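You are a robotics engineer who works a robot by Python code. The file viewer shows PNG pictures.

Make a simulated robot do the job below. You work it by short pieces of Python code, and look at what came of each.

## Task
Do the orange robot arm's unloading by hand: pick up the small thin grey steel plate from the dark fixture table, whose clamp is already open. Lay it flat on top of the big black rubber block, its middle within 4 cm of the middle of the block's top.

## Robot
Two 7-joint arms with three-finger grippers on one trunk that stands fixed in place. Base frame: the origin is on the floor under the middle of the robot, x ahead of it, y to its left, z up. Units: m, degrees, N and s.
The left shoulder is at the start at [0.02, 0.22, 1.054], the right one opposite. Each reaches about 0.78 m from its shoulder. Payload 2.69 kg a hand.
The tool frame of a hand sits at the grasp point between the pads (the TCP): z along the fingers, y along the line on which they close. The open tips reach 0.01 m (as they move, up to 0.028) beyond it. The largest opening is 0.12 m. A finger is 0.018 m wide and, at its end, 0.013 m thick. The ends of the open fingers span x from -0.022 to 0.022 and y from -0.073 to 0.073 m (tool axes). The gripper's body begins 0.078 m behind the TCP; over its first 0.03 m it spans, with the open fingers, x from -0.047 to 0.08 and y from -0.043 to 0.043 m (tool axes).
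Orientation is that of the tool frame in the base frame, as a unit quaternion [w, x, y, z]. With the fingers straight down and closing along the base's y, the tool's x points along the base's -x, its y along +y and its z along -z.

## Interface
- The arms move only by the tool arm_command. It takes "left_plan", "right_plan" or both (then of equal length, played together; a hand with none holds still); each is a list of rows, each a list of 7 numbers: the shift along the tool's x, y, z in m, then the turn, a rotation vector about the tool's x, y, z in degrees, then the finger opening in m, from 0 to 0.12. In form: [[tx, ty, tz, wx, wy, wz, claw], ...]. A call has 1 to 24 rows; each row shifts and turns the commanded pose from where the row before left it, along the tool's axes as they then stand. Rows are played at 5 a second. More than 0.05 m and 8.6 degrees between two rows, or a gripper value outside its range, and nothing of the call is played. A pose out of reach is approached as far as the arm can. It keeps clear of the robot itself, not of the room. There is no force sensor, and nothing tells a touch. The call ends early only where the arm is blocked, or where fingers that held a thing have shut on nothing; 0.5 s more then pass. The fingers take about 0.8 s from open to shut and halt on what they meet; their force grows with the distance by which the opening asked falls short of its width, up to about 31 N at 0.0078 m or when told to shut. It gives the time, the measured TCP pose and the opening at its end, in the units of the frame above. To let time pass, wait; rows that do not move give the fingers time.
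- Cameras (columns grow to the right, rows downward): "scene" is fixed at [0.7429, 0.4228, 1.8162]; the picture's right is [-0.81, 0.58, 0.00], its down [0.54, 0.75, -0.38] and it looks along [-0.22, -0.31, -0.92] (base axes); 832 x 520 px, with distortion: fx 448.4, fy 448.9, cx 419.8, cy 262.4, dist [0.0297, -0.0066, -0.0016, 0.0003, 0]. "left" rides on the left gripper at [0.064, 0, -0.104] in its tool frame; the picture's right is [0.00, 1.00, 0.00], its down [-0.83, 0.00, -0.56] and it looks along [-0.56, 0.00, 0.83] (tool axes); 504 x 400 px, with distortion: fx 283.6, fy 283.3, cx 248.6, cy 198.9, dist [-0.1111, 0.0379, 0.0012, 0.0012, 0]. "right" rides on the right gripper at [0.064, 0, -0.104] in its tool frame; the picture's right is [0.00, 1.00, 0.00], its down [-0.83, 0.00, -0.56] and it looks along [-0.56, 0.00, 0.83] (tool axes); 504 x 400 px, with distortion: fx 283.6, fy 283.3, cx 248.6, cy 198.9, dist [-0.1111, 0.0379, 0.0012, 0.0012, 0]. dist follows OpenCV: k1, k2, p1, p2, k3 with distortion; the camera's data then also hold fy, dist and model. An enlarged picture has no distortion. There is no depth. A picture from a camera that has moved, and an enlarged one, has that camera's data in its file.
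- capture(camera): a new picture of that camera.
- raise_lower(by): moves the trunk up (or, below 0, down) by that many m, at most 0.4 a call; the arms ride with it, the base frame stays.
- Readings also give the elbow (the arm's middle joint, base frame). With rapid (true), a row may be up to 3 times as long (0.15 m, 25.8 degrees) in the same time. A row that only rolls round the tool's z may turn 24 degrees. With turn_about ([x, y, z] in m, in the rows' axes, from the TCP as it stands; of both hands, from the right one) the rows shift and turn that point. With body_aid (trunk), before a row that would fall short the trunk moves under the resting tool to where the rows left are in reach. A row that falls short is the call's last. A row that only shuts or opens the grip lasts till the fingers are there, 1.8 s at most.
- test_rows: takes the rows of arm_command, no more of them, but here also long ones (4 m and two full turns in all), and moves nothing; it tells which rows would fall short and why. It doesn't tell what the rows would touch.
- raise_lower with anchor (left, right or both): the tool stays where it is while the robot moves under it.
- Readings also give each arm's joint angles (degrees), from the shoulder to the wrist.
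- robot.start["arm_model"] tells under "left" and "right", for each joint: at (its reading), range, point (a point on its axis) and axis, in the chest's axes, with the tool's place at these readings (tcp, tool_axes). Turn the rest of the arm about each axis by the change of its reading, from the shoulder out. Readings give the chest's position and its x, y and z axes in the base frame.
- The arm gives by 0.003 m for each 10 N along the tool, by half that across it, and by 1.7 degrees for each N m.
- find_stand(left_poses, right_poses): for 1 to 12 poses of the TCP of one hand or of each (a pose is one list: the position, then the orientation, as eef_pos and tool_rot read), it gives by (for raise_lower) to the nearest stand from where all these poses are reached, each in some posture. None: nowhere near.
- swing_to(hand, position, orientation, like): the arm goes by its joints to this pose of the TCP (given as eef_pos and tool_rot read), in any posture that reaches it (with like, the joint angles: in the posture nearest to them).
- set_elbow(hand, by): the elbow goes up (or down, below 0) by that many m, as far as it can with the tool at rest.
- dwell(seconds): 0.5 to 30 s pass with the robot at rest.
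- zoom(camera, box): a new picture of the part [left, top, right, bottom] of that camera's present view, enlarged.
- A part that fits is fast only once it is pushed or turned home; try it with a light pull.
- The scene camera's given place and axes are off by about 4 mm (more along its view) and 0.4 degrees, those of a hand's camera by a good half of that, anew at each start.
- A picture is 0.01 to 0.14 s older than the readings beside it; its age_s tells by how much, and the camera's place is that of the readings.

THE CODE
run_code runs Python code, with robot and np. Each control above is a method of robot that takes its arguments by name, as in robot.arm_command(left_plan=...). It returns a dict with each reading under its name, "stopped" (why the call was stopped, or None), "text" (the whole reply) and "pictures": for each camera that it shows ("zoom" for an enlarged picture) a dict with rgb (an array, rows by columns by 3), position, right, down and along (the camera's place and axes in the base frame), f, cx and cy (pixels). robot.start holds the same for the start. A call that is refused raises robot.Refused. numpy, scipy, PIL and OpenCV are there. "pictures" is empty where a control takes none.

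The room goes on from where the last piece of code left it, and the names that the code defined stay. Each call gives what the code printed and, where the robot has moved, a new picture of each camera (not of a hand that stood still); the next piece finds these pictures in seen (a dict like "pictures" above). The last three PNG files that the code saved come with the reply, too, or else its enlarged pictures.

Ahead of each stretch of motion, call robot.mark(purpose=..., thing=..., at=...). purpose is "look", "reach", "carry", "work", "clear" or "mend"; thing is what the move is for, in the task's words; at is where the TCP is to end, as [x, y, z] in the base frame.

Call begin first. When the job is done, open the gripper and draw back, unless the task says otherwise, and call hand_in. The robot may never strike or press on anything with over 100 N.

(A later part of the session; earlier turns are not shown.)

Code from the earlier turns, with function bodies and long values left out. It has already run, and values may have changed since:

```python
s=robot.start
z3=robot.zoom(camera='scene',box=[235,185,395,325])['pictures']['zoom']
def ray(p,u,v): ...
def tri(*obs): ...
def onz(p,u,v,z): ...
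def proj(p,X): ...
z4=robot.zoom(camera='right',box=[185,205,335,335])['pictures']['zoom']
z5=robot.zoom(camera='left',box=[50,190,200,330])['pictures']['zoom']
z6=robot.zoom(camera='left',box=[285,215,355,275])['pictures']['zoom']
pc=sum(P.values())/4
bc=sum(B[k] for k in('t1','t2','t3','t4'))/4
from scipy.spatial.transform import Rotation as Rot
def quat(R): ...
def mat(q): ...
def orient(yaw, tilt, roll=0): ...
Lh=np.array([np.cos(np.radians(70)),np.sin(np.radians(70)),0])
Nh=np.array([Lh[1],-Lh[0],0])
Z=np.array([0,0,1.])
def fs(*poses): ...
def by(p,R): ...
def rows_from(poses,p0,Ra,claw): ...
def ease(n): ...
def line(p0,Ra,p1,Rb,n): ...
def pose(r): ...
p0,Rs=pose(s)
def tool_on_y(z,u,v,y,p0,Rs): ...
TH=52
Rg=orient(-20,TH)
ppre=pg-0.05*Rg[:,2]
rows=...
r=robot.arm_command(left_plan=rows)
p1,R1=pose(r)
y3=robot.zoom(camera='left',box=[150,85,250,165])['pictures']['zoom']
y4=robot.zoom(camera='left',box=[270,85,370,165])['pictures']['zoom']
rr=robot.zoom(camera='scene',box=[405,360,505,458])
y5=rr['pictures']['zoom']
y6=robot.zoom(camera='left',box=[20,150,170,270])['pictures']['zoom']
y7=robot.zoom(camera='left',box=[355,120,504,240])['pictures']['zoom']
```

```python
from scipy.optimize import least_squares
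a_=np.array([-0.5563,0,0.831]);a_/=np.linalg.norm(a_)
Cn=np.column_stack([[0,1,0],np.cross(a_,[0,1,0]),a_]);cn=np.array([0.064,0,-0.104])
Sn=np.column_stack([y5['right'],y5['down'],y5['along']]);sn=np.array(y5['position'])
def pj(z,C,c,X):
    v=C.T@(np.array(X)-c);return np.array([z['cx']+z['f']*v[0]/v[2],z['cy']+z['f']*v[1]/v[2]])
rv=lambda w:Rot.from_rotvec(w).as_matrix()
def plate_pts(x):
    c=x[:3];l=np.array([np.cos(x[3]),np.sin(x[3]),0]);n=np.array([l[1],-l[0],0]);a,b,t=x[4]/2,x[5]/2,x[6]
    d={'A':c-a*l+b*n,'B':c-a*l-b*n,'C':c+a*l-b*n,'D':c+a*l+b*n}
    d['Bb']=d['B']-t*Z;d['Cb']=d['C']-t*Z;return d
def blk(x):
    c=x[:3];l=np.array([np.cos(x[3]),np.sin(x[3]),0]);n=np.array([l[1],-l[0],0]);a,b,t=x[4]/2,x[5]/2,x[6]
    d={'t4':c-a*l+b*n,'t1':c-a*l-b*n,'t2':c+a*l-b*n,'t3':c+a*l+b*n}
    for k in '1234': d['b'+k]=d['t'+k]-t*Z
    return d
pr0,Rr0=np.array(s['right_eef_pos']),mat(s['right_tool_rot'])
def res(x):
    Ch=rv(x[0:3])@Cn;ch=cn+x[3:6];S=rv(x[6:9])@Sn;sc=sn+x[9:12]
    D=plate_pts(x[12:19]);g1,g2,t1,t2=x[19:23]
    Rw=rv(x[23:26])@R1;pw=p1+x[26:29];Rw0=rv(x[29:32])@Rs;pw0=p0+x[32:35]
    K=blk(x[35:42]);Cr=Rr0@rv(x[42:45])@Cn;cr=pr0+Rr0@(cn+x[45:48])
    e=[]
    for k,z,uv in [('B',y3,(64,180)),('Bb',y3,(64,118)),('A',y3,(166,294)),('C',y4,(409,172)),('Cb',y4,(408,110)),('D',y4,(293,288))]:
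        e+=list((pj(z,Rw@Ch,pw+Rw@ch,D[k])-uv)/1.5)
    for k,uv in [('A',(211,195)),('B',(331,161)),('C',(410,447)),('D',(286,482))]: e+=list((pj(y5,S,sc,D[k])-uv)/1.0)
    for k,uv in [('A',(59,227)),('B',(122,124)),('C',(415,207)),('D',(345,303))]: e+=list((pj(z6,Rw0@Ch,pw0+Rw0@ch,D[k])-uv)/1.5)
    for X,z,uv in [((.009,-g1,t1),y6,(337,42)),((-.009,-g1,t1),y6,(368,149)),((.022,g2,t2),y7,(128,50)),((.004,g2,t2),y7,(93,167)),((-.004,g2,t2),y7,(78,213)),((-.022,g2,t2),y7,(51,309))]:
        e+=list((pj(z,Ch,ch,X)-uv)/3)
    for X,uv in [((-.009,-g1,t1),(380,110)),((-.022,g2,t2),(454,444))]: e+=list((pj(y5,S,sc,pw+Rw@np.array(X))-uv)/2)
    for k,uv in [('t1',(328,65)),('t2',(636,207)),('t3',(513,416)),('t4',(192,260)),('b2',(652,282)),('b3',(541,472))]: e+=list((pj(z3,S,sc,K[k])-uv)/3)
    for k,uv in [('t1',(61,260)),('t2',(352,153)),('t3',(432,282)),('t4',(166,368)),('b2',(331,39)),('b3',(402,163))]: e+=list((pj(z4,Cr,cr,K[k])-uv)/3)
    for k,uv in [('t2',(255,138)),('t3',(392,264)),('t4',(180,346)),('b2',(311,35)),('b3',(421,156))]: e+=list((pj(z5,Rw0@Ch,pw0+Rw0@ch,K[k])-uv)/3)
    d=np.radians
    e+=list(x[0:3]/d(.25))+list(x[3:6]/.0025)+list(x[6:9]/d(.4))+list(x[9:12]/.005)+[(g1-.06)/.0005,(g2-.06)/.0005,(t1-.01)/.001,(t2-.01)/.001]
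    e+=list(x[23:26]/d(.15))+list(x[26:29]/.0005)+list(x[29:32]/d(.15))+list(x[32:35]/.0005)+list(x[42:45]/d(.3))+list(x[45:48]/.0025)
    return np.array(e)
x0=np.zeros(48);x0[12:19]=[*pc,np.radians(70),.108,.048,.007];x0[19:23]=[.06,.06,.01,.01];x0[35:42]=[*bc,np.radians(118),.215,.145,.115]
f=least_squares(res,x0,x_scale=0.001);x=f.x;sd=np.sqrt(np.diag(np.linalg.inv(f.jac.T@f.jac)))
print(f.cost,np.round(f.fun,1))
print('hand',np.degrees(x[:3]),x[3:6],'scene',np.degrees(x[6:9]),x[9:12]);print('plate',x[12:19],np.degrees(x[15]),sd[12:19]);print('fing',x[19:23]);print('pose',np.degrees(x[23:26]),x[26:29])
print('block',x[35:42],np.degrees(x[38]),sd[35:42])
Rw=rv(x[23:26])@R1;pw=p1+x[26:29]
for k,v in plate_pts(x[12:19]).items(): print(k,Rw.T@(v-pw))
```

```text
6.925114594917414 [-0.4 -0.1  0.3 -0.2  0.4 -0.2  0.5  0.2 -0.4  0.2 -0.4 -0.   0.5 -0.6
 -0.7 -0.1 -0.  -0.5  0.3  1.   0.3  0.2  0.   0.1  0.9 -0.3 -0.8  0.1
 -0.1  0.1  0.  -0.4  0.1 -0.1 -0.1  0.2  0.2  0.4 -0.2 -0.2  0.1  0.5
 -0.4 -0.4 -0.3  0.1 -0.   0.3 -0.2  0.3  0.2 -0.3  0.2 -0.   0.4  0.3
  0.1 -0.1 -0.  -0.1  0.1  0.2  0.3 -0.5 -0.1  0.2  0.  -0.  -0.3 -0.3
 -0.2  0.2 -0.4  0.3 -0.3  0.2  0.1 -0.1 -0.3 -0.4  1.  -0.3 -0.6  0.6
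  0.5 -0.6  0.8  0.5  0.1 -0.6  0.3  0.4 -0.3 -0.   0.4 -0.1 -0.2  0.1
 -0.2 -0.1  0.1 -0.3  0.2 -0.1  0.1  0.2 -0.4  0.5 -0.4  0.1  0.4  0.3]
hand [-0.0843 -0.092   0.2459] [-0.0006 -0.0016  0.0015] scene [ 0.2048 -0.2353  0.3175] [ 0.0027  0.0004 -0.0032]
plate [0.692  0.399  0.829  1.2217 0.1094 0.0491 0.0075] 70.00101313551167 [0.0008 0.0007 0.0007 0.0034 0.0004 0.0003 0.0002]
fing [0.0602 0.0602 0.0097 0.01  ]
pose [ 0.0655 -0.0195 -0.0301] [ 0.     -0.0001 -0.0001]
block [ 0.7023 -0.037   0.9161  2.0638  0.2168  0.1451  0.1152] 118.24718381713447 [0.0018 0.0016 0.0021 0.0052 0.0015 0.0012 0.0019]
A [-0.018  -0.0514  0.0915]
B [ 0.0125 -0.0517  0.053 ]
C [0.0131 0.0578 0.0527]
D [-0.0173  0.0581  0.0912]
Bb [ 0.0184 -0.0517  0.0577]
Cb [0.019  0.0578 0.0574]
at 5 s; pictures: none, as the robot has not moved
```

```python
X=x.copy()
Ch=rv(X[0:3])@Cn;ch=cn+X[3:6];S=rv(X[6:9])@Sn;sc=sn+X[9:12]
def fixS(z):
    z=dict(z);z['position']=sc;z['right'],z['down'],z['along']=S.T;return z
def fixH(z,p,R):
    z=dict(z);z['position']=p+R@ch;z['right'],z['down'],z['along']=(R@Ch).T;return z
def tool_on_x(z,u,v,xx,p,R):
    o,d=ray(z,u,v);o=R.T@(o-p);d=R.T@d;return o+d*(xx-o[0])/d[0]
jb=tool_on_x(fixS(y5),638,293,-0.025,pw,Rw);jk=tool_on_x(fixS(y5),582,450,-0.024,pw,Rw);print(jb,jk,tool_on_x(fixS(y5),476,39,-0.011,pw,Rw))
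dv=(jk-jb)[1:];ell=np.linalg.norm(dv)
for w in (0.12,0.109,0.106): print(w,0.01+np.sqrt(ell**2-(dv[0]-(0.12-w)/2)**2)-dv[1])
print('max',0.01+ell-dv[1])
pc=X[12:15].copy();bc=X[35:38].copy();th=X[18]
tip=0.0155
corner=np.array([pc[0],pc[1],pc[2]-th+0.001])-0.002*Nh
pg=corner-Rg@np.array([0.009,0,tip]);print(pg,'lowest finger corner',pg+Rg@np.array([.022,.054,tip]))
rows=rows_from(line(p1,R1,pg,Rg,7),p1,R1,0.12);print(robot.test_rows(left_plan=rows)['text'])
pp=pg+(bc-pc)+[0,0,0.012]
for back in (0,0.005,0.01):
    q=pp-back*Nh
    print(back,robot.test_rows(left_plan=rows_from([(pg,Rg),(pg+0.03*Z-0.01*Nh,Rg),(pg+0.13*Z-0.04*Nh-0.15*Lh,Rg),(q+0.03*Z-0.005*Nh,Rg),(q,Rg)],p1,R1,0.12))['text'])
```

```text
[-0.025   0.0296 -0.0826] [-0.024   0.0733 -0.0424] [-0.011  -0.0724 -0.0416]
0.12 0.010000000000000009
0.109 0.01524462014423357
0.106 0.016460938177515136
max 0.02911710308539922
[0.6839 0.4019 0.8391] lowest finger corner [0.7011 0.4531 0.8122]
every row is in reach
0 every row is in reach
0.005 every row is in reach
0.01 every row is in reach
at 5 s; pictures: scene
```

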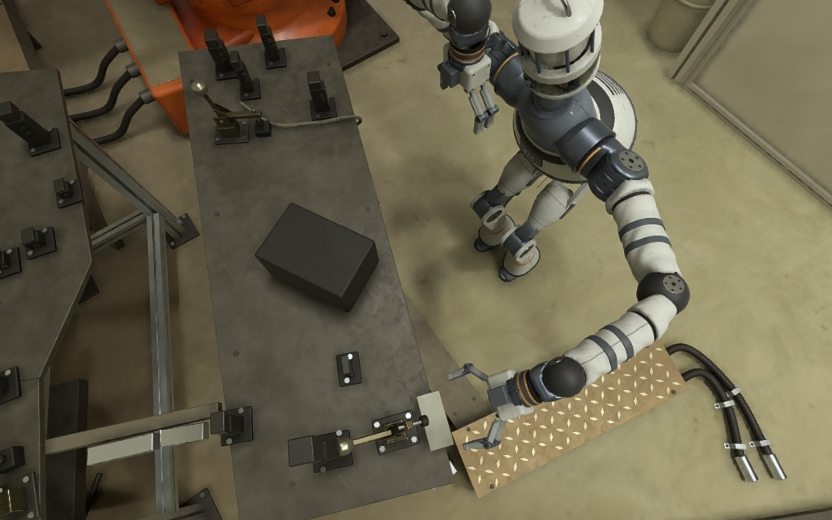

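```python
c=robot.capture(camera='left');print(c['text'],[k for k in c])
L0=s['pictures']['left']
def ortho(M):
    U,_,V=np.linalg.svd(M);return U@V
Cg=Rs.T@ortho(np.column_stack([L0['right'],L0['down'],L0['along']]));cg=Rs.T@(L0['position']-p0);print(cg)
def pose_cam(z):
    R=ortho(np.column_stack([z['right'],z['down'],z['along']]))@Cg.T;return z['position']-R@cg,R
for z in [r['pictures'].get('left'),y3,c['pictures']['left']]:
    if z is None: continue
    q,Rq=pose_cam(z);print(q,q-p1,q-ppre,Rot.from_matrix(Rg.T@Rq).as_rotvec(degrees=True))
```

```text
taken ['stopped', 'text', 'taken', 'pictures']
[ 0.0645  0.0017 -0.1037]
[0.6362 0.4146 0.8739] [-0.0002 -0.0015  0.002 ] [-0.0018 -0.0001 -0.0018] [0.0233 0.2075 0.3342]
[0.6362 0.4146 0.8739] [-0.0002 -0.0015  0.002 ] [-0.0018 -0.0001 -0.0018] [0.0233 0.2075 0.3342]
at 5 s; pictures: none, as the robot has not moved
```

```python
p1,R1=pose_cam(c['pictures']['left'])
f=least_squares(res,x0,x_scale=0.001);X=f.x.copy();print(f.cost)
print('hand',np.degrees(X[:3]),X[3:6],'scene',np.degrees(X[6:9]),X[9:12]);print('plate',X[12:19],np.degrees(X[15]));print('block',X[35:42])
Ch=rv(X[0:3])@Cn;ch=cn+X[3:6];S=rv(X[6:9])@Sn;sc=sn+X[9:12]
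pc=X[12:15].copy();bc=X[35:38].copy();th=X[18]
Rg=orient(np.degrees(X[15])-90,TH)
corner=np.array([pc[0],pc[1],pc[2]-th+0.001])-0.002*Nh
pg=corner-Rg@np.array([0.009,0,tip]);print(pg,R1.T@(pg-p1))
robot.mark(purpose='reach',thing='small thin grey steel plate',at=[*map(float,pg)])
ps=line(p1,R1,pg,Rg,7)
# take up the small side offset in the first half of the way in
ps=[(q+Lh*((pg-q)@Lh)*min(1,(i+1)/3),Rq) for i,(q,Rq) in enumerate(ps)]
r=robot.arm_command(left_plan=rows_from(ps,p1,R1,0.12));print(r['text'])
w1=robot.zoom(camera='left',box=[70,115,190,210])['pictures']['zoom']
w2=robot.zoom(camera='left',box=[320,115,440,210])['pictures']['zoom']
w3=robot.zoom(camera='scene',box=[390,370,490,468])['pictures']['zoom']
p2,R2=pose_cam(w1);print(p2,p2-pg,Rot.from_matrix(Rg.T@R2).as_rotvec(degrees=True))
for k,v in plate_pts(X[12:19]).items(): print(k,R2.T@(v-p2),proj(fixH(w1 if k[0] in 'AB' else w2,p2,R2),v))
```

```text
7.23969291269592
hand [-0.0114 -0.1394  0.2338] [-0.0006 -0.0015  0.0015] scene [ 0.1789 -0.1909  0.3152] [ 0.0027 -0.0005 -0.0039]
plate [0.6913 0.3977 0.8313 1.2215 0.1091 0.049  0.0075] 69.98791610692417
block [ 0.7016 -0.037   0.9181  2.0637  0.2163  0.1447  0.1147]
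[0.6832 0.4007 0.8414] [-0.0047  0.003   0.0586]
time: 7.1
left_eef_pos: [0.6845, 0.4018, 0.8409]
left_tool_rot: [0.428, 0.156, 0.887, -0.075]
left_gripper_width: 0.12
left_joint angles: [129.0, 53.0, 78.8, 54.3, -61.0, -42.8, -28.8]
left_elbow: [0.254, 0.4379, 0.9721]
right_eef_pos: [0.2894, -0.0613, 1.0694]
right_tool_rot: [-0.029, 0.002, 1.0, 0.0]
right_gripper_width: 0.1204
right_joint angles: [169.5, 19.6, 96.4, 84.3, -37.7, -113.9, 79.9]
right_elbow: [0.2373, -0.2922, 1.1639]
left joints allow a turn about the tool's z of: [140.0, -250.0]
trunk travel left (down, up): [-0.316, 0.122]
chest position: [0.0402, -0.001, 0.953]
chest axes: [[0.8721, 0.0, -0.4893], [0.0, 1.0, 0.0], [0.4893, 0.0, 0.8721]]
[0.683  0.4004 0.8422] [-0.0002 -0.0003  0.0008] [-0.0384  0.2539  0.0415]
A [-0.0121 -0.0543  0.0329] [358.0544 256.4863]
B [ 0.0183 -0.0543 -0.0056] [183.5107 175.723 ]
C [ 0.0184  0.0549 -0.0056] [310.3674 170.6676]
D [-0.012   0.0548  0.0329] [124.6507 253.0375]
Bb [ 0.0242 -0.0543 -0.001 ] [186.1035  98.6626]
Cb [ 0.0243  0.0548 -0.0009] [306.8827  93.6983]
at 7 s; pictures: scene, left, 208_zoom.png, 209_zoom.png, 210_zoom.png
```

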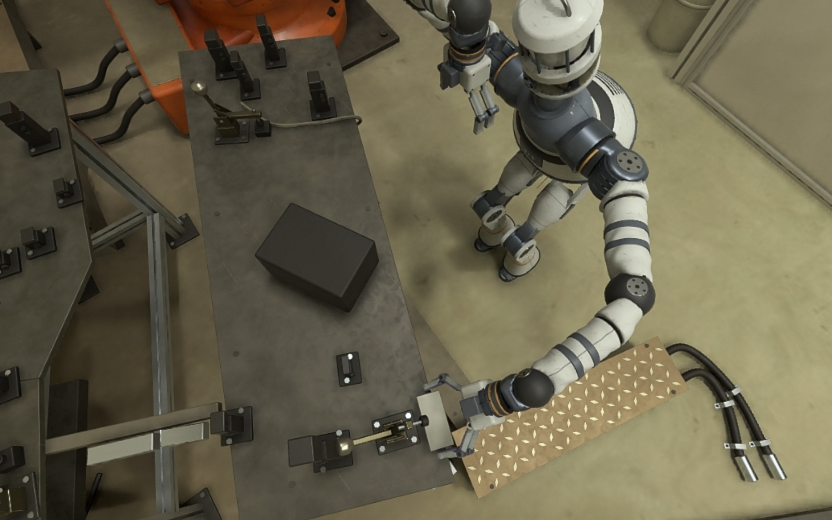

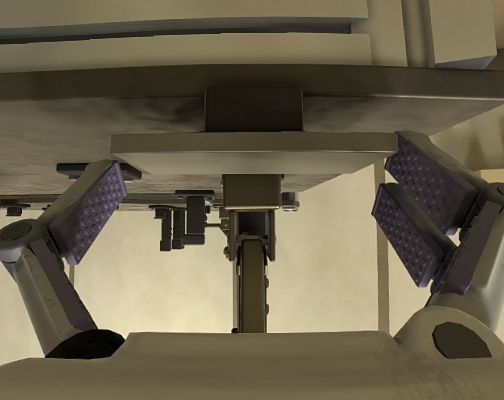

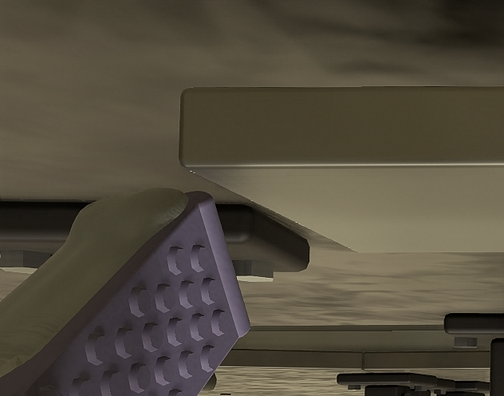

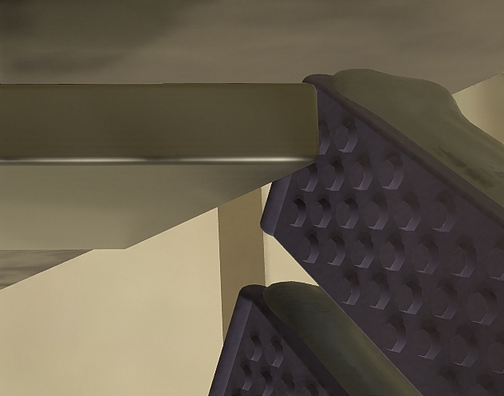

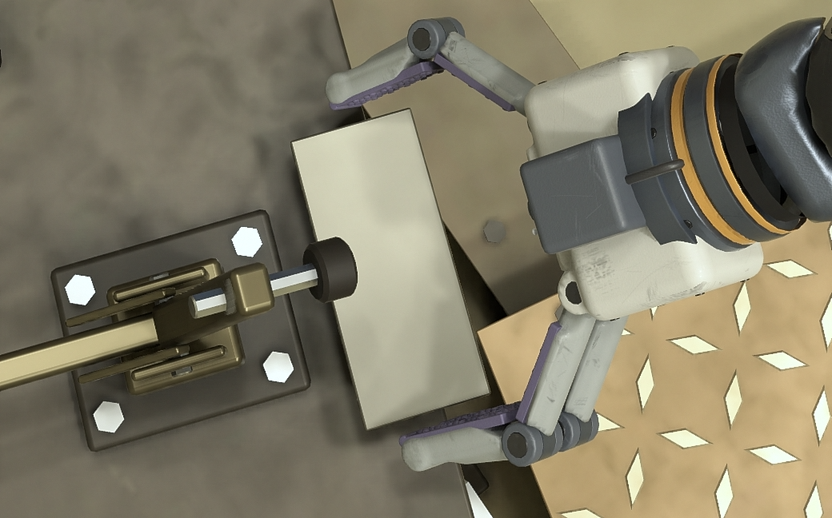

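```python
def fit_plate(obs,init,dims,free=False):
    a,b,t=dims[0]/2,dims[1]/2,dims[2]
    M={'A':(-a,-b,0),'B':(-a,b,0),'C':(a,b,0),'D':(a,-b,0)}
    for k in 'ABCD': M[k+'b']=(*M[k][:2],-t)
    def RR(v): return Rot.from_euler('ZYX',[v[3],v[4],v[5]]).as_matrix()
    def e(v): return np.concatenate([proj(z,v[:3]+RR(v)@np.array(M[k]))-uv for k,z,uv in obs]+[v[4:6]*(0.01 if free else 500)])
    g=least_squares(e,init,x_scale=0.001);return g.x,RR(g.x),g.fun,M
h1,h2,h3=fixH(w1,p2,R2),fixH(w2,p2,R2),fixS(w3)
v,Rv,e,M=fit_plate([('B',h1,(180,166)),('Bb',h1,(181,88)),('A',h1,(355,252)),('C',h2,(318,161)),('Cb',h2,(315,83)),('D',h2,(127,249)),('A',h3,(291,143)),('B',h3,(411,109)),('C',h3,(490,395)),('D',h3,(366,430))],[*pc,X[15],0,0],X[16:19])
print(v[:3],np.degrees(v[3:]),e)
for nm,q in [('single',(.009,-.054,.0158)),('dbl low',(.022,.054,.0158)),('dbl low inner',(.004,.054,.0158)),('dbl up',(-.004,.054,.0158)),('tcp',(0,0,0))]:
    print(nm,Rv.T@(p2+R2@np.array(q)-v[:3]))
```

```text
[0.6905 0.3982 0.8307] [69.7909  0.0361 -0.1184] [ 0.1326  0.0858  1.8029  0.294   0.8201 -0.7553 -0.7713  0.2311 -1.4551
  0.8092  0.2276 -1.2657  3.0228 -2.0482  2.2492 -1.1965  2.0643 -1.0994
  1.9983  0.0517  0.3152 -1.0331]
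single [-0.0545  0.0007 -0.0054]
dbl low [ 0.0535  0.0092 -0.0154]
dbl low inner [ 0.0535 -0.002  -0.0013]
dbl up [ 0.0536 -0.0069  0.005 ]
tcp [-0.0005  0.0077  0.0116]
at 7 s; pictures: none, as the robot has not moved
```

```python
q=p2-0.0015*Z+0.0005*Lh
r=robot.arm_command(left_plan=rows_from([(q,R2)]*4,p2,R2,[0.113,0.106,0.098,0.098]));print(r['text'])
w1=robot.zoom(camera='left',box=[70,115,190,210])['pictures']['zoom']
w2=robot.zoom(camera='left',box=[320,115,440,210])['pictures']['zoom']
w3=robot.zoom(camera='scene',box=[390,370,490,468])['pictures']['zoom']
p3,R3=pose_cam(w1);print(p3,p3-q)
```

```text
time: 8.5
left_eef_pos: [0.6848, 0.4027, 0.84]
left_tool_rot: [0.433, 0.155, 0.885, -0.076]
left_gripper_width: 0.1097
left_joint angles: [128.8, 53.5, 78.8, 55.0, -60.9, -42.0, -29.0]
left_elbow: [0.2488, 0.4356, 0.9701]
right_eef_pos: [0.2892, -0.0615, 1.0694]
right_tool_rot: [-0.029, 0.002, 1.0, 0.001]
right_gripper_width: 0.1204
right_joint angles: [169.5, 19.6, 96.4, 84.3, -37.7, -113.9, 79.9]
right_elbow: [0.2373, -0.2922, 1.1639]
left joints allow a turn about the tool's z of: [140.0, -250.0]
trunk travel left (down, up): [-0.316, 0.122]
chest position: [0.04, -0.0011, 0.953]
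chest axes: [[0.8722, 0.0001, -0.4891], [0.0, 1.0, 0.0001], [0.4891, -0.0001, 0.8722]]
[0.6842 0.4007 0.8402] [ 0.001  -0.0002 -0.0005]
at 9 s; pictures: scene, left, 213_zoom.png, 214_zoom.png, 215_zoom.png
```

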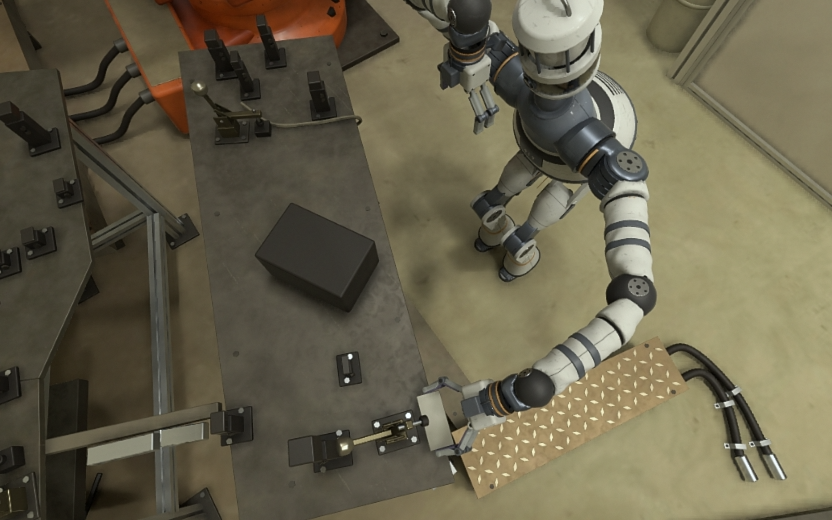

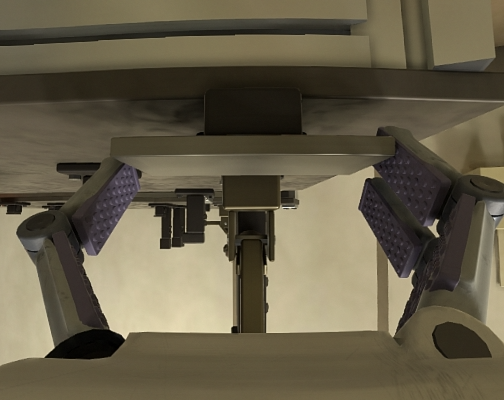

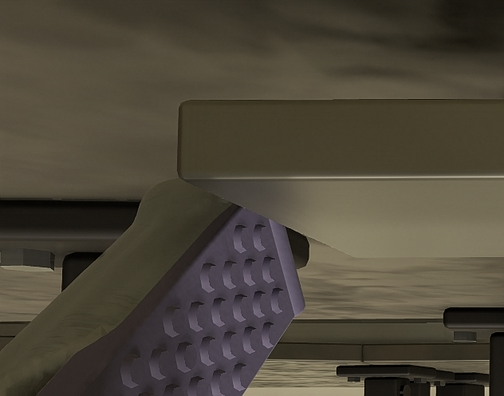

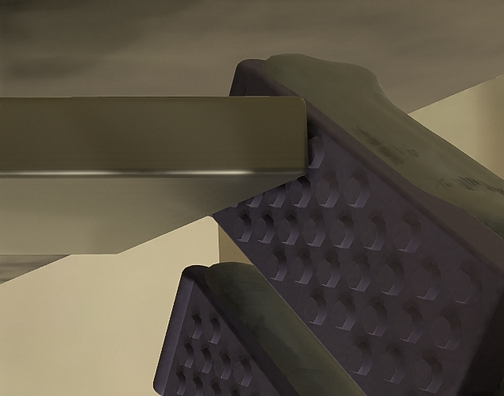

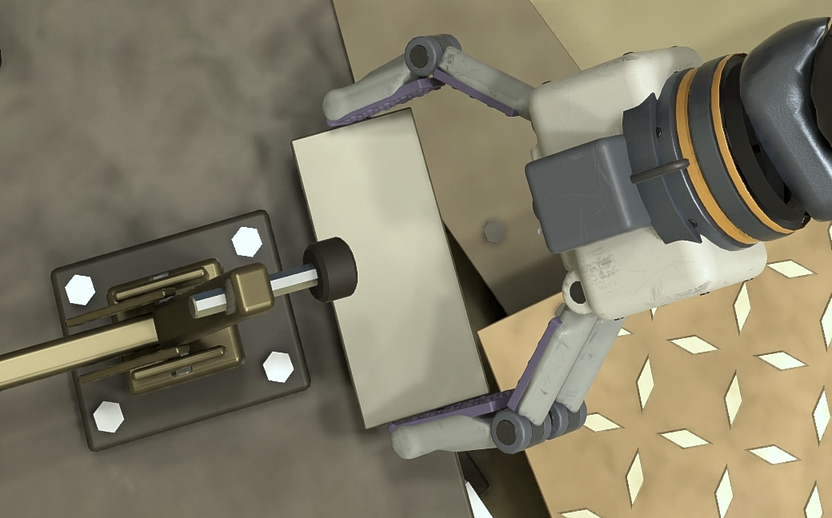

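```python
pc=v[:3].copy()
pp=p3+(bc-pc)+[0,0,th+0.006]
robot.mark(purpose='carry',thing='small thin grey steel plate',at=[*map(float,pp)])
q=p3+0.018*Z
r=robot.arm_command(left_plan=rows_from(line(p3,R3,q,R3,4),p3,R3,0.098));print(r['text'])
w1=robot.zoom(camera='left',box=[70,115,190,210])['pictures']['zoom']
w2=robot.zoom(camera='left',box=[320,115,440,210])['pictures']['zoom']
w3=robot.zoom(camera='scene',box=[390,370,490,468])['pictures']['zoom']
p4,R4=pose_cam(w1);print(p4,p4-q)
```

```text
time: 9.7
left_eef_pos: [0.6858, 0.402, 0.8571]
left_tool_rot: [0.429, 0.155, 0.887, -0.077]
left_gripper_width: 0.1097
left_joint angles: [131.0, 52.6, 78.5, 53.5, -60.8, -44.5, -28.5]
left_elbow: [0.2562, 0.4338, 0.9774]
right_eef_pos: [0.2895, -0.0612, 1.0694]
right_tool_rot: [-0.03, 0.002, 1.0, 0.001]
right_gripper_width: 0.1204
right_joint angles: [169.5, 19.6, 96.4, 84.3, -37.7, -113.9, 79.9]
right_elbow: [0.2373, -0.2922, 1.1639]
left joints allow a turn about the tool's z of: [140.0, -250.0]
trunk travel left (down, up): [-0.316, 0.122]
chest position: [0.0404, -0.0009, 0.953]
chest axes: [[0.872, -0.0001, -0.4895], [0.0, 1.0, -0.0001], [0.4895, 0.0001, 0.872]]
[0.6835 0.4004 0.8569] [-0.0007 -0.0003 -0.0013]
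at 10 s; pictures: scene, left, 218_zoom.png, 219_zoom.png, 220_zoom.png
```

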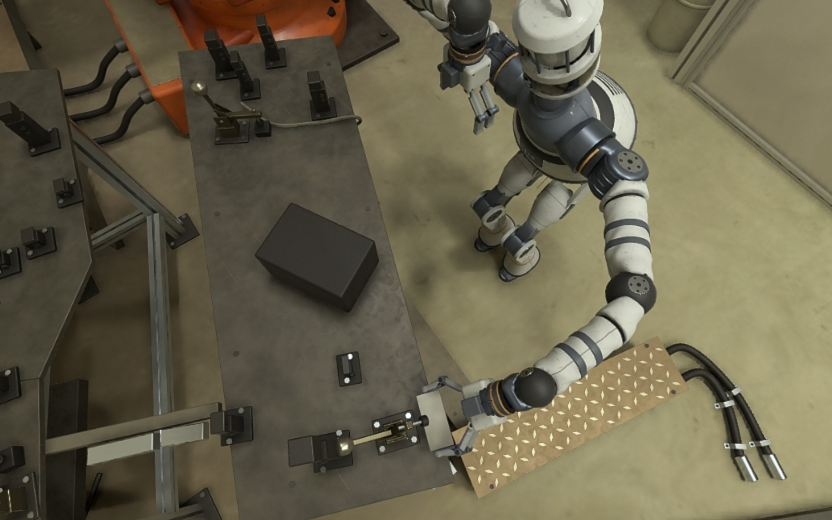

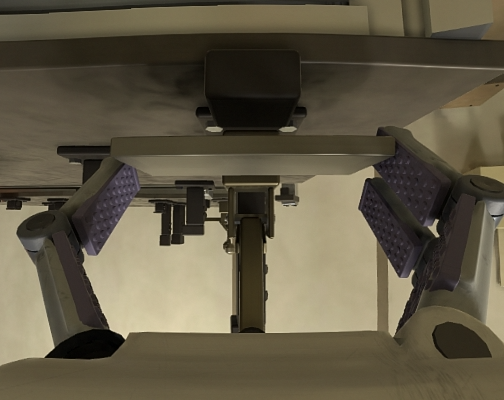

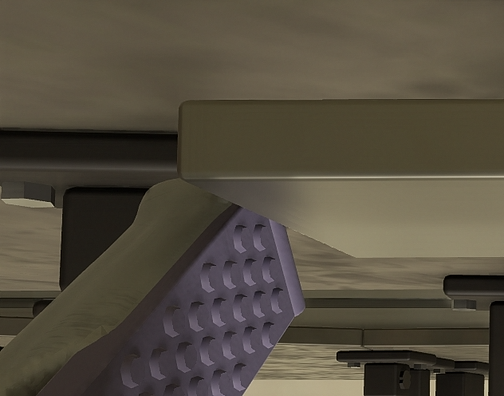

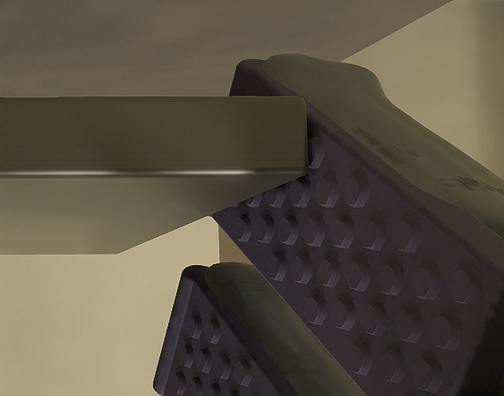

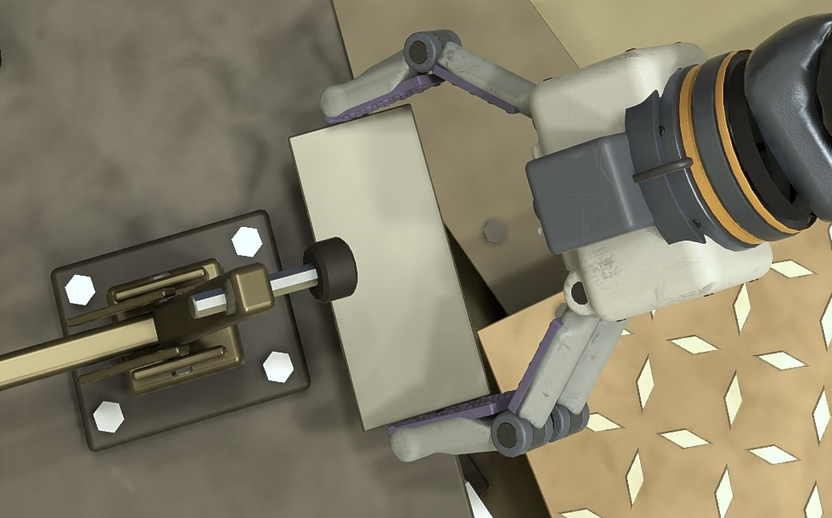

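```python
h1,h2,h3=fixH(w1,p4,R4),fixH(w2,p4,R4),fixS(w3)
v,Rv,e,M=fit_plate([('B',h1,(178,179)),('Bb',h1,(179,101)),('A',h1,(356,257)),('C',h2,(308,174)),('Cb',h2,(306,97)),('D',h2,(118,254))],[*pc,X[15],0,0],X[16:19],free=True)
print(v[:3],np.degrees(v[3:]),e,[proj(h3,v[:3]+Rv@M[k]) for k in 'ABCD'])
PT={k:R4.T@(v[:3]+Rv@np.array(m)-p4) for k,m in M.items()}
ct=R4.T@(v[:3]-p4)
ft=tool_on_x(h2,238,60,0.022,p4,R4);print('double tip',ft,tool_on_x(h2,153,390,-0.022,p4,R4),'single',tool_on_x(h1,305,311,-0.009,p4,R4))
PT['dbl']=np.array([.022,.055,.0155]);PT['dblo']=np.array([.022,.068,.0155]);PT['sgl']=np.array([.009,-.055,.0155]);PT['sglo']=np.array([.009,-.068,.0155])
PT['up']=np.array([-.022,.068,.0155]);PT['kn']=np.array([-.025,.078,-.036]);PT['box']=np.array([-.047,0,-.078]);PT['cam1']=np.array([.08,.03,-.09]);PT['cam2']=np.array([.08,-.03,-.09])
for roll in (0,3,4,4.5,5):
    Rp=orient(-20,TH);Rp=rv(Nh*np.radians(roll))@Rp
    print(roll,{k:round(float((Rp@PT[k])[2]),4) for k in ('Ab','Bb','Cb','Db','dbl','sgl','sglo','cam2')})
Rp=rv(Nh*np.radians(4.3))@R4
low=min((Rp@q)[2] for q in PT.values())
pp=bc-Rp@ct-0.003*Nh;pp[2]=bc[2]-low
ph=pp+0.018*Z;print(pp)
from scipy.interpolate import CubicSpline
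W=np.array([p4,p4-0.022*Nh-0.035*Lh+0.016*Z,p4-0.025*Nh-0.10*Lh+0.055*Z,[0.635,0.19,0.975],[0.668,0.06,0.99],ph])
t=np.r_[0,np.cumsum(np.linalg.norm(np.diff(W,axis=0),axis=1))];cs=CubicSpline(t/t[-1],W,bc_type='natural')
wv=Rot.from_matrix(R4.T@Rp).as_rotvec()
ps=[(cs(u),R4@rv(wv*u)) for u in ease(22)]
pad=np.array([0.714,0.390,0.937]);bl=np.array([np.cos(X[38]),np.sin(X[38]),0]);bn=np.array([bl[1],-bl[0],0])
def dblk(q):
    d=q-bc;return np.linalg.norm(np.maximum([abs(d@bl)-.109,abs(d@bn)-.073,d[2]],0))
for q,Rq in ps: print(q,round(min(np.linalg.norm(q+Rq@m-pad) for m in PT.values())-0.015,3),round(min(dblk(q+Rq@m) for m in PT.values()),3))
rows=rows_from(ps,p4,R4,0.098);print(np.abs(rows).max(0))
print(robot.test_rows(left_plan=rows+rows_from([(pp,Rp)],ph,Rp,0.098))['text'])
```

```text
[0.6914 0.3974 0.8463] [69.734   0.3053  0.1809] [-0.0014 -0.1696  1.3466  0.1815 -2.955  -0.0104 -0.0325  0.214  -1.3426
  0.1039  3.0018 -0.4703  0.0001  0.    ] [array([290.6017, 136.3821]), array([411.7527, 102.7932]), array([491.4247, 393.4634]), array([365.3166, 430.0463])]
double tip [0.022  0.055  0.0151] [-0.022   0.0548  0.0141] single [-0.009  -0.0548  0.0136]
0 {'Ab': -0.0181, 'Bb': -0.018, 'Cb': -0.0182, 'Db': -0.0183, 'dbl': -0.0269, 'sgl': -0.0166, 'sglo': -0.0166, 'cam2': -0.0076}
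3 {'Ab': -0.0209, 'Bb': -0.0209, 'Cb': -0.0154, 'Db': -0.0154, 'dbl': -0.024, 'sgl': -0.0195, 'sglo': -0.0202, 'cam2': -0.0092}
4 {'Ab': -0.0219, 'Bb': -0.0218, 'Cb': -0.0144, 'Db': -0.0145, 'dbl': -0.023, 'sgl': -0.0204, 'sglo': -0.0213, 'cam2': -0.0097}
4.5 {'Ab': -0.0223, 'Bb': -0.0223, 'Cb': -0.0139, 'Db': -0.014, 'dbl': -0.0225, 'sgl': -0.0209, 'sglo': -0.0219, 'cam2': -0.01}
5 {'Ab': -0.0228, 'Bb': -0.0227, 'Cb': -0.0134, 'Db': -0.0135, 'dbl': -0.022, 'sgl': -0.0214, 'sglo': -0.0225, 'cam2': -0.0102}
[ 0.6906 -0.0337  0.941 ]
[0.6814 0.399  0.8578] 0.051 0.244
[0.6754 0.395  0.8603] 0.056 0.24
[0.6658 0.3882 0.8645] 0.065 0.235
[0.6539 0.3782 0.8709] 0.059 0.227
[0.6421 0.3637 0.8803] 0.047 0.216
[0.6327 0.3442 0.8931] 0.035 0.2
[0.6266 0.3202 0.9086] 0.032 0.181
[0.6236 0.2933 0.9252] 0.045 0.158
[0.6238 0.2643 0.9418] 0.069 0.133
[0.6269 0.2336 0.9573] 0.097 0.106
[0.6326 0.2013 0.9709] 0.122 0.08
[0.64   0.168  0.9818] 0.151 0.059
[0.6484 0.1346 0.9891] 0.182 0.051
[0.6569 0.1023 0.9924] 0.212 0.053
[0.6648 0.0723 0.9915] 0.24 0.052
[0.6717 0.0453 0.9871] 0.266 0.048
[0.6774 0.0219 0.9806] 0.288 0.039
[0.6821 0.0024 0.9737] 0.307 0.032
[ 0.6858 -0.0132  0.9675] 0.322 0.026
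[ 0.6884 -0.0245  0.9629] 0.333 0.022
[ 0.69   -0.0314  0.96  ] 0.339 0.019
[ 0.6906 -0.0337  0.959 ] 0.341 0.018
[0.0214 0.0284 0.0143 0.1889 0.0003 0.2407 0.098 ]
every row is in reach
at 10 s; pictures: scene
```

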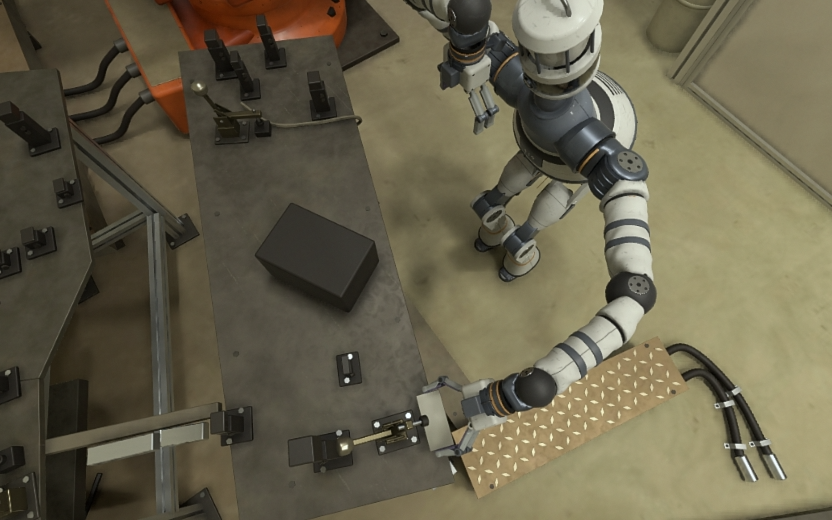

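```python
robot.mark(purpose='carry',thing='small thin grey steel plate',at=[*map(float,pp)])
r=robot.arm_command(left_plan=rows);print(r['text'])
u1=robot.zoom(camera='left',box=[0,20,252,220])['pictures']['zoom']
u2=robot.zoom(camera='left',box=[252,20,504,220])['pictures']['zoom']
u3=robot.zoom(camera='scene',box=[235,185,395,325])['pictures']['zoom']
p5,R5=pose_cam(u1);print(p5,p5-ph,Rot.from_matrix(Rp.T@R5).as_rotvec(degrees=True))
K=blk(X[35:42])
for k in ('t1','t2','t3','t4'): print(k,proj(fixH(u1,p5,R5),K[k]),proj(fixH(u2,p5,R5),K[k]))
```

```text
time: 14.3
left_eef_pos: [0.6917, -0.0326, 0.9594]
left_tool_rot: [0.437, 0.171, 0.882, -0.046]
left_gripper_width: 0.1097
left_joint angles: [145.3, 0.6, 71.6, 50.6, -89.9, -49.8, 35.6]
left_elbow: [0.3239, 0.1997, 1.0624]
right_eef_pos: [0.2896, -0.0614, 1.0693]
right_tool_rot: [-0.03, 0.002, 1.0, 0.001]
right_gripper_width: 0.1204
right_joint angles: [169.6, 19.5, 96.4, 84.2, -37.7, -114.0, 79.9]
right_elbow: [0.2373, -0.2922, 1.1639]
left joints allow a turn about the tool's z of: [200.0, -130.0]
trunk travel left (down, up): [-0.316, 0.122]
chest position: [0.0405, -0.001, 0.9526]
chest axes: [[0.8717, 0.0, -0.49], [0.0, 1.0, 0.0], [0.49, 0.0, 0.8717]]
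[ 0.6902 -0.0336  0.9582] [-0.0003  0.0001 -0.0008] [ 0.1727 -0.1871  0.0249]
t1 [108.8174 256.0075] [-391.165   255.4254]
t2 [ 1830.7978 -3881.1624] [ 1339.2088 -3901.91  ]
t3 [1118.9237   79.1491] [623.8649  77.705 ]
t4 [460.1185 289.7505] [-38.1515 289.3329]
at 14 s; pictures: scene, left, 225_zoom.png, 226_zoom.png, 227_zoom.png
```

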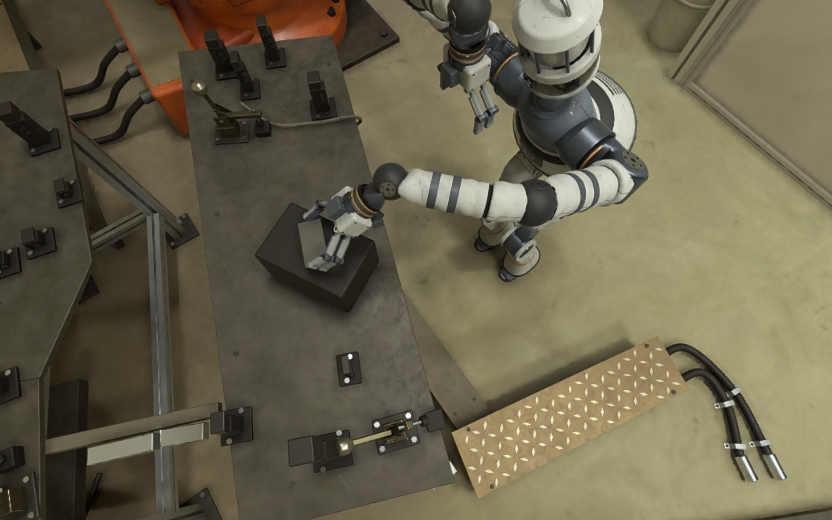

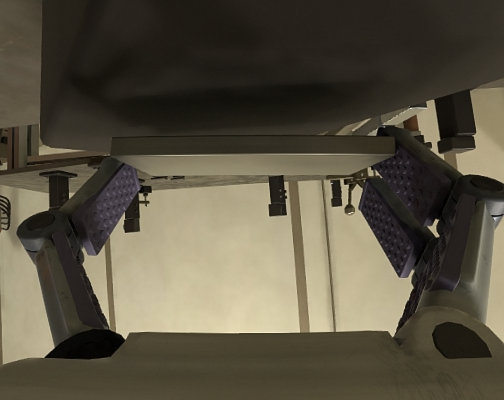

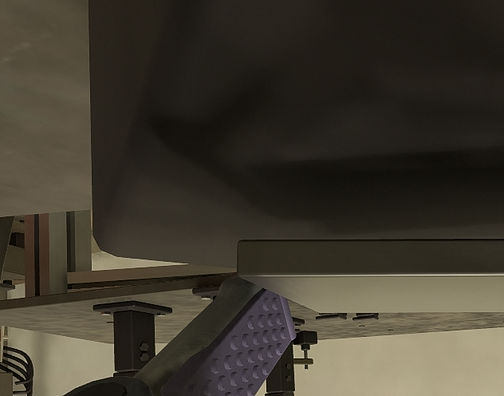

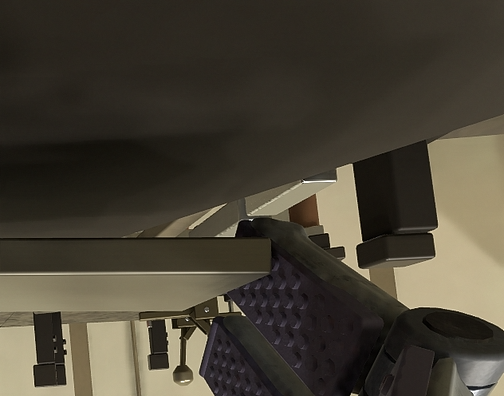

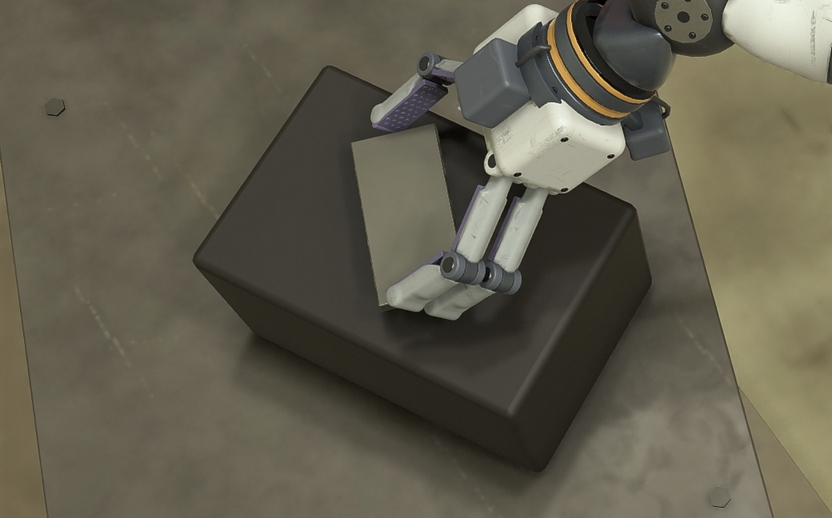

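```python
low5={k:round(float((p5+R5@q)[2]-bc[2]),4) for k,q in PT.items()};print(low5)
q=p5-(min(low5.values())-0.0003)*Z
r=robot.arm_command(left_plan=rows_from(line(p5,R5,q,R5,5),p5,R5,0.098));print(r['text'])
w1=robot.zoom(camera='left',box=[70,115,190,210])['pictures']['zoom']
w2=robot.zoom(camera='left',box=[320,115,440,210])['pictures']['zoom']
u3=robot.zoom(camera='scene',box=[275,195,385,282])['pictures']['zoom']
p6,R6=pose_cam(w1);print(p6,p6-q,{k:round(float((p6+R6@m)[2]-bc[2]),4) for k,m in PT.items()})
```

```text
{'A': 0.0258, 'B': 0.0258, 'C': 0.0332, 'D': 0.0332, 'Ab': 0.0182, 'Bb': 0.0183, 'Cb': 0.0257, 'Db': 0.0257, 'dbl': 0.0171, 'dblo': 0.018, 'sgl': 0.0197, 'sglo': 0.0187, 'up': 0.0527, 'kn': 0.0873, 'box': 0.1249, 'cam1': 0.0344, 'cam2': 0.0302}
time: 15.8
left_eef_pos: [0.6921, -0.0323, 0.9422]
left_tool_rot: [0.438, 0.17, 0.882, -0.045]
left_gripper_width: 0.1097
left_joint angles: [144.6, 1.3, 69.9, 52.9, -91.3, -47.9, 38.2]
left_elbow: [0.3246, 0.2005, 1.0591]
right_eef_pos: [0.2896, -0.0614, 1.0693]
right_tool_rot: [-0.03, 0.002, 1.0, 0.002]
right_gripper_width: 0.1204
right_joint angles: [169.6, 19.6, 96.4, 84.2, -37.7, -113.9, 79.9]
right_elbow: [0.2394, -0.2905, 1.1638]
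left joints allow a turn about the tool's z of: [210.0, -130.0]
trunk travel left (down, up): [-0.316, 0.122]
chest position: [0.0405, -0.001, 0.9526]
chest axes: [[0.8717, 0.0, -0.49], [0.0, 1.0, 0.0], [0.49, 0.0, 0.8717]]
[ 0.6925 -0.033   0.9445] [0.0022 0.0007 0.003 ] {'A': 0.0121, 'B': 0.012, 'C': 0.0194, 'D': 0.0195, 'Ab': 0.0045, 'Bb': 0.0045, 'Cb': 0.0119, 'Db': 0.012, 'dbl': 0.0034, 'dblo': 0.0043, 'sgl': 0.0059, 'sglo': 0.005, 'up': 0.0389, 'kn': 0.0735, 'box': 0.1111, 'cam1': 0.0205, 'cam2': 0.0163}
at 16 s; pictures: scene, left, 230_zoom.png, 231_zoom.png, 232_zoom.png
```

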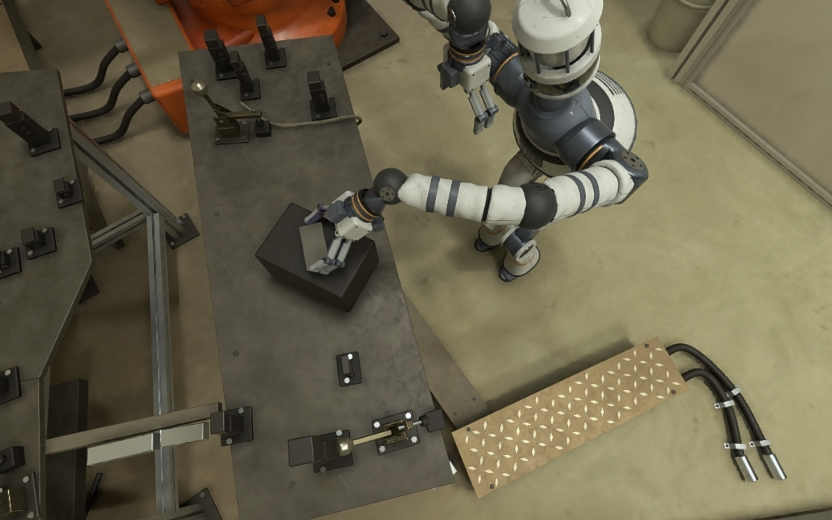

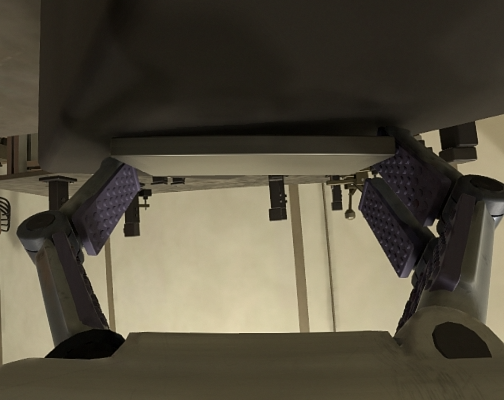

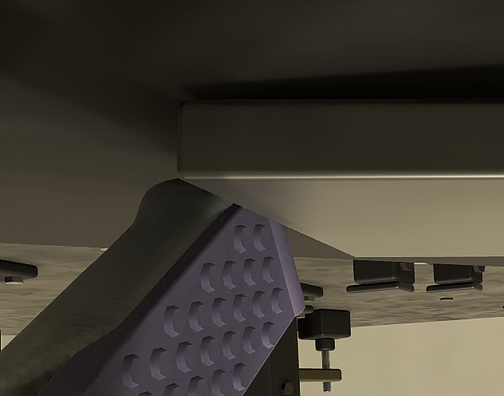

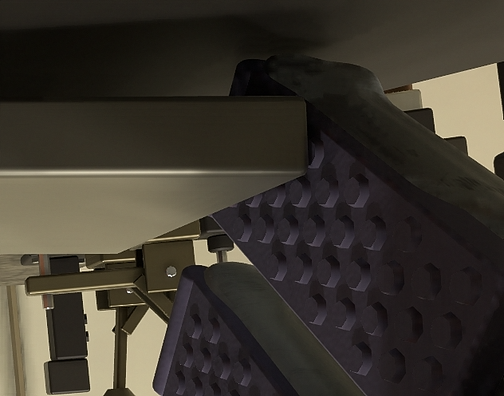

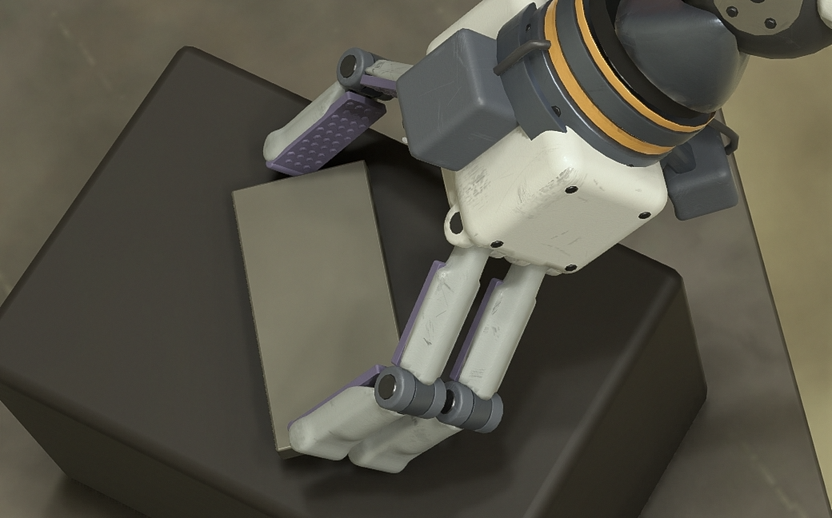

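```python
pe=p6-0.09*Nh+0.10*(rv(Nh*np.radians(4))@Z)
robot.mark(purpose='clear',thing='small thin grey steel plate',at=[*map(float,pe)])
r=robot.arm_command(left_plan=[[0,0,0,0,0,0,w] for w in (0.1025,0.1062,0.1094,0.1094,0.1128,0.1164,0.12)]);print(r['text'])
w1=robot.zoom(camera='left',box=[60,90,240,230])['pictures']['zoom']
w2=robot.zoom(camera='left',box=[270,80,450,220])['pictures']['zoom']
u3=robot.zoom(camera='scene',box=[275,195,385,282])['pictures']['zoom']
p7,R7=pose_cam(w1);print(p7)
```

```text
time: 17.7
left_eef_pos: [0.692, -0.032, 0.9434]
left_tool_rot: [0.437, 0.171, 0.882, -0.045]
left_gripper_width: 0.1198
left_joint angles: [144.6, 1.1, 70.0, 52.5, -90.9, -48.1, 37.7]
left_elbow: [0.3243, 0.198, 1.0595]
right_eef_pos: [0.2894, -0.0614, 1.0693]
right_tool_rot: [-0.03, 0.002, 1.0, 0.002]
right_gripper_width: 0.1204
right_joint angles: [169.6, 19.6, 96.4, 84.2, -37.7, -113.9, 79.9]
right_elbow: [0.2394, -0.2905, 1.1638]
left joints allow a turn about the tool's z of: [210.0, -130.0]
trunk travel left (down, up): [-0.316, 0.122]
chest position: [0.0403, -0.001, 0.9526]
chest axes: [[0.8719, 0.0, -0.4898], [0.0, 1.0, 0.0], [0.4898, 0.0, 0.8719]]
[ 0.6924 -0.0326  0.9447]
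at 18 s; pictures: scene, left, 235_zoom.png, 236_zoom.png, 237_zoom.png
```

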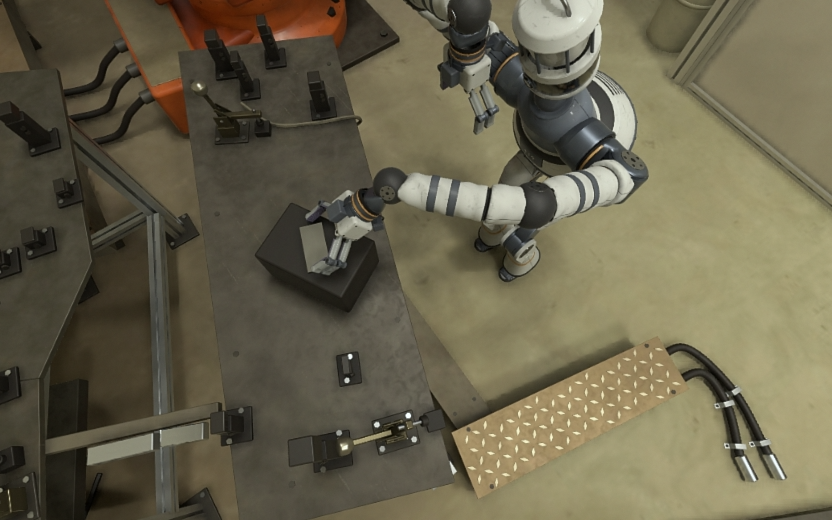

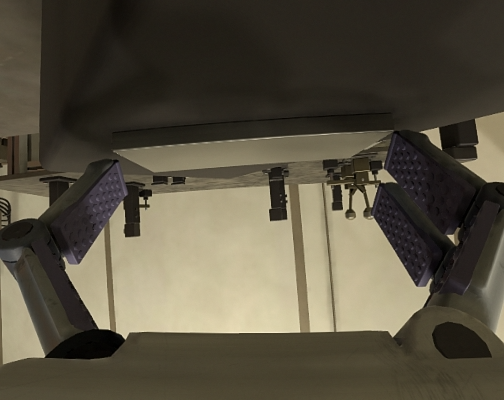

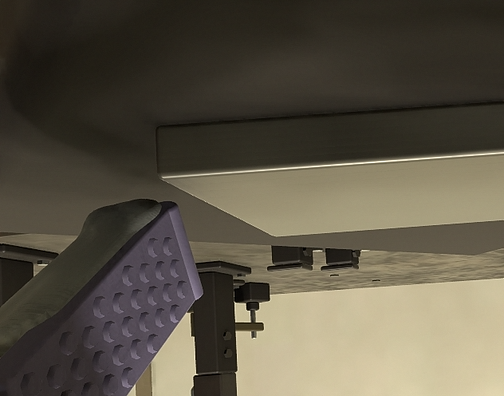

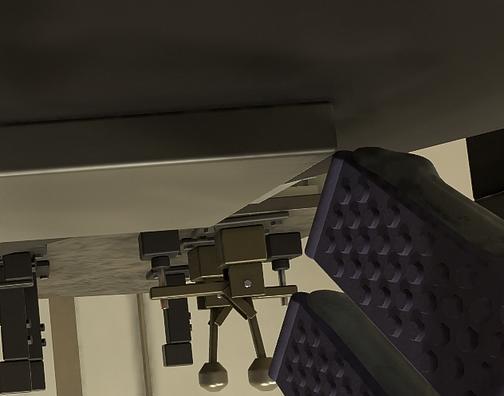

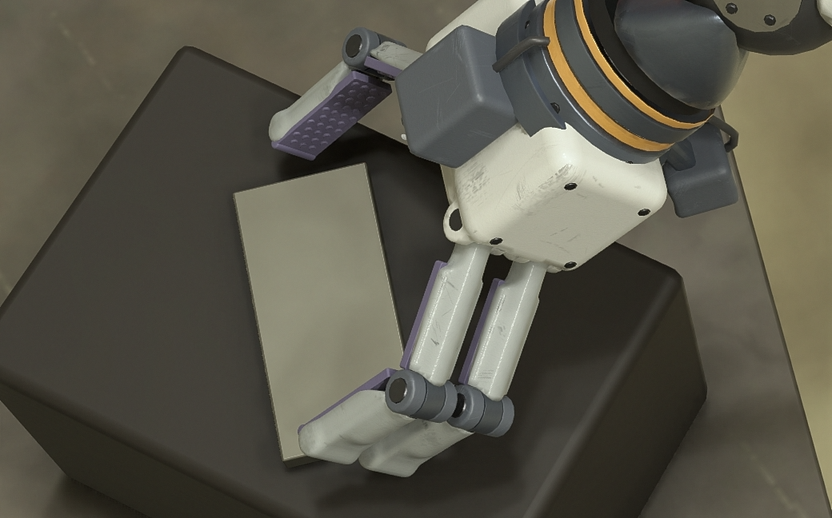

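```python
pe=p7+R7@np.array([-0.015,0,-0.13])
rows=rows_from(line(p7,R7,pe,R7,7),p7,R7,0.12)
tt=robot.test_rows(left_plan=rows)['text'];print(tt,pe)
if 'every row' in tt:
    robot.mark(purpose='clear',thing='small thin grey steel plate',at=[*map(float,pe)])
    r=robot.arm_command(left_plan=rows);print(r['text'])
    e1=robot.zoom(camera='scene',box=[235,185,395,325])['pictures']['zoom']
    e2=robot.zoom(camera='scene',box=[350,365,490,475])['pictures']['zoom']
    e3=robot.zoom(camera='left',box=[130,0,370,190])['pictures']['zoom']
```

```text
every row is in reach [ 0.6024 -0.0068  1.0361]
time: 19.6
left_eef_pos: [0.6028, -0.0083, 1.0341]
left_tool_rot: [0.436, 0.171, 0.882, -0.044]
left_gripper_width: 0.1198
left_joint angles: [160.6, 13.2, 73.5, 76.7, -88.8, -57.9, 47.3]
left_elbow: [0.2778, 0.2594, 1.1303]
right_eef_pos: [0.2894, -0.0614, 1.0693]
right_tool_rot: [-0.03, 0.002, 1.0, 0.002]
right_gripper_width: 0.1204
right_joint angles: [169.5, 19.6, 96.4, 84.3, -37.7, -113.9, 79.9]
right_elbow: [0.2372, -0.2907, 1.1658]
left joints allow a turn about the tool's z of: [220.0, -120.0]
trunk travel left (down, up): [-0.316, 0.122]
chest position: [0.0402, -0.001, 0.953]
chest axes: [[0.8721, 0.0, -0.4892], [0.0, 1.0, 0.0], [0.4892, 0.0, 0.8721]]
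at 20 s; pictures: scene, left, 241_zoom.png, 242_zoom.png, 243_zoom.png
```

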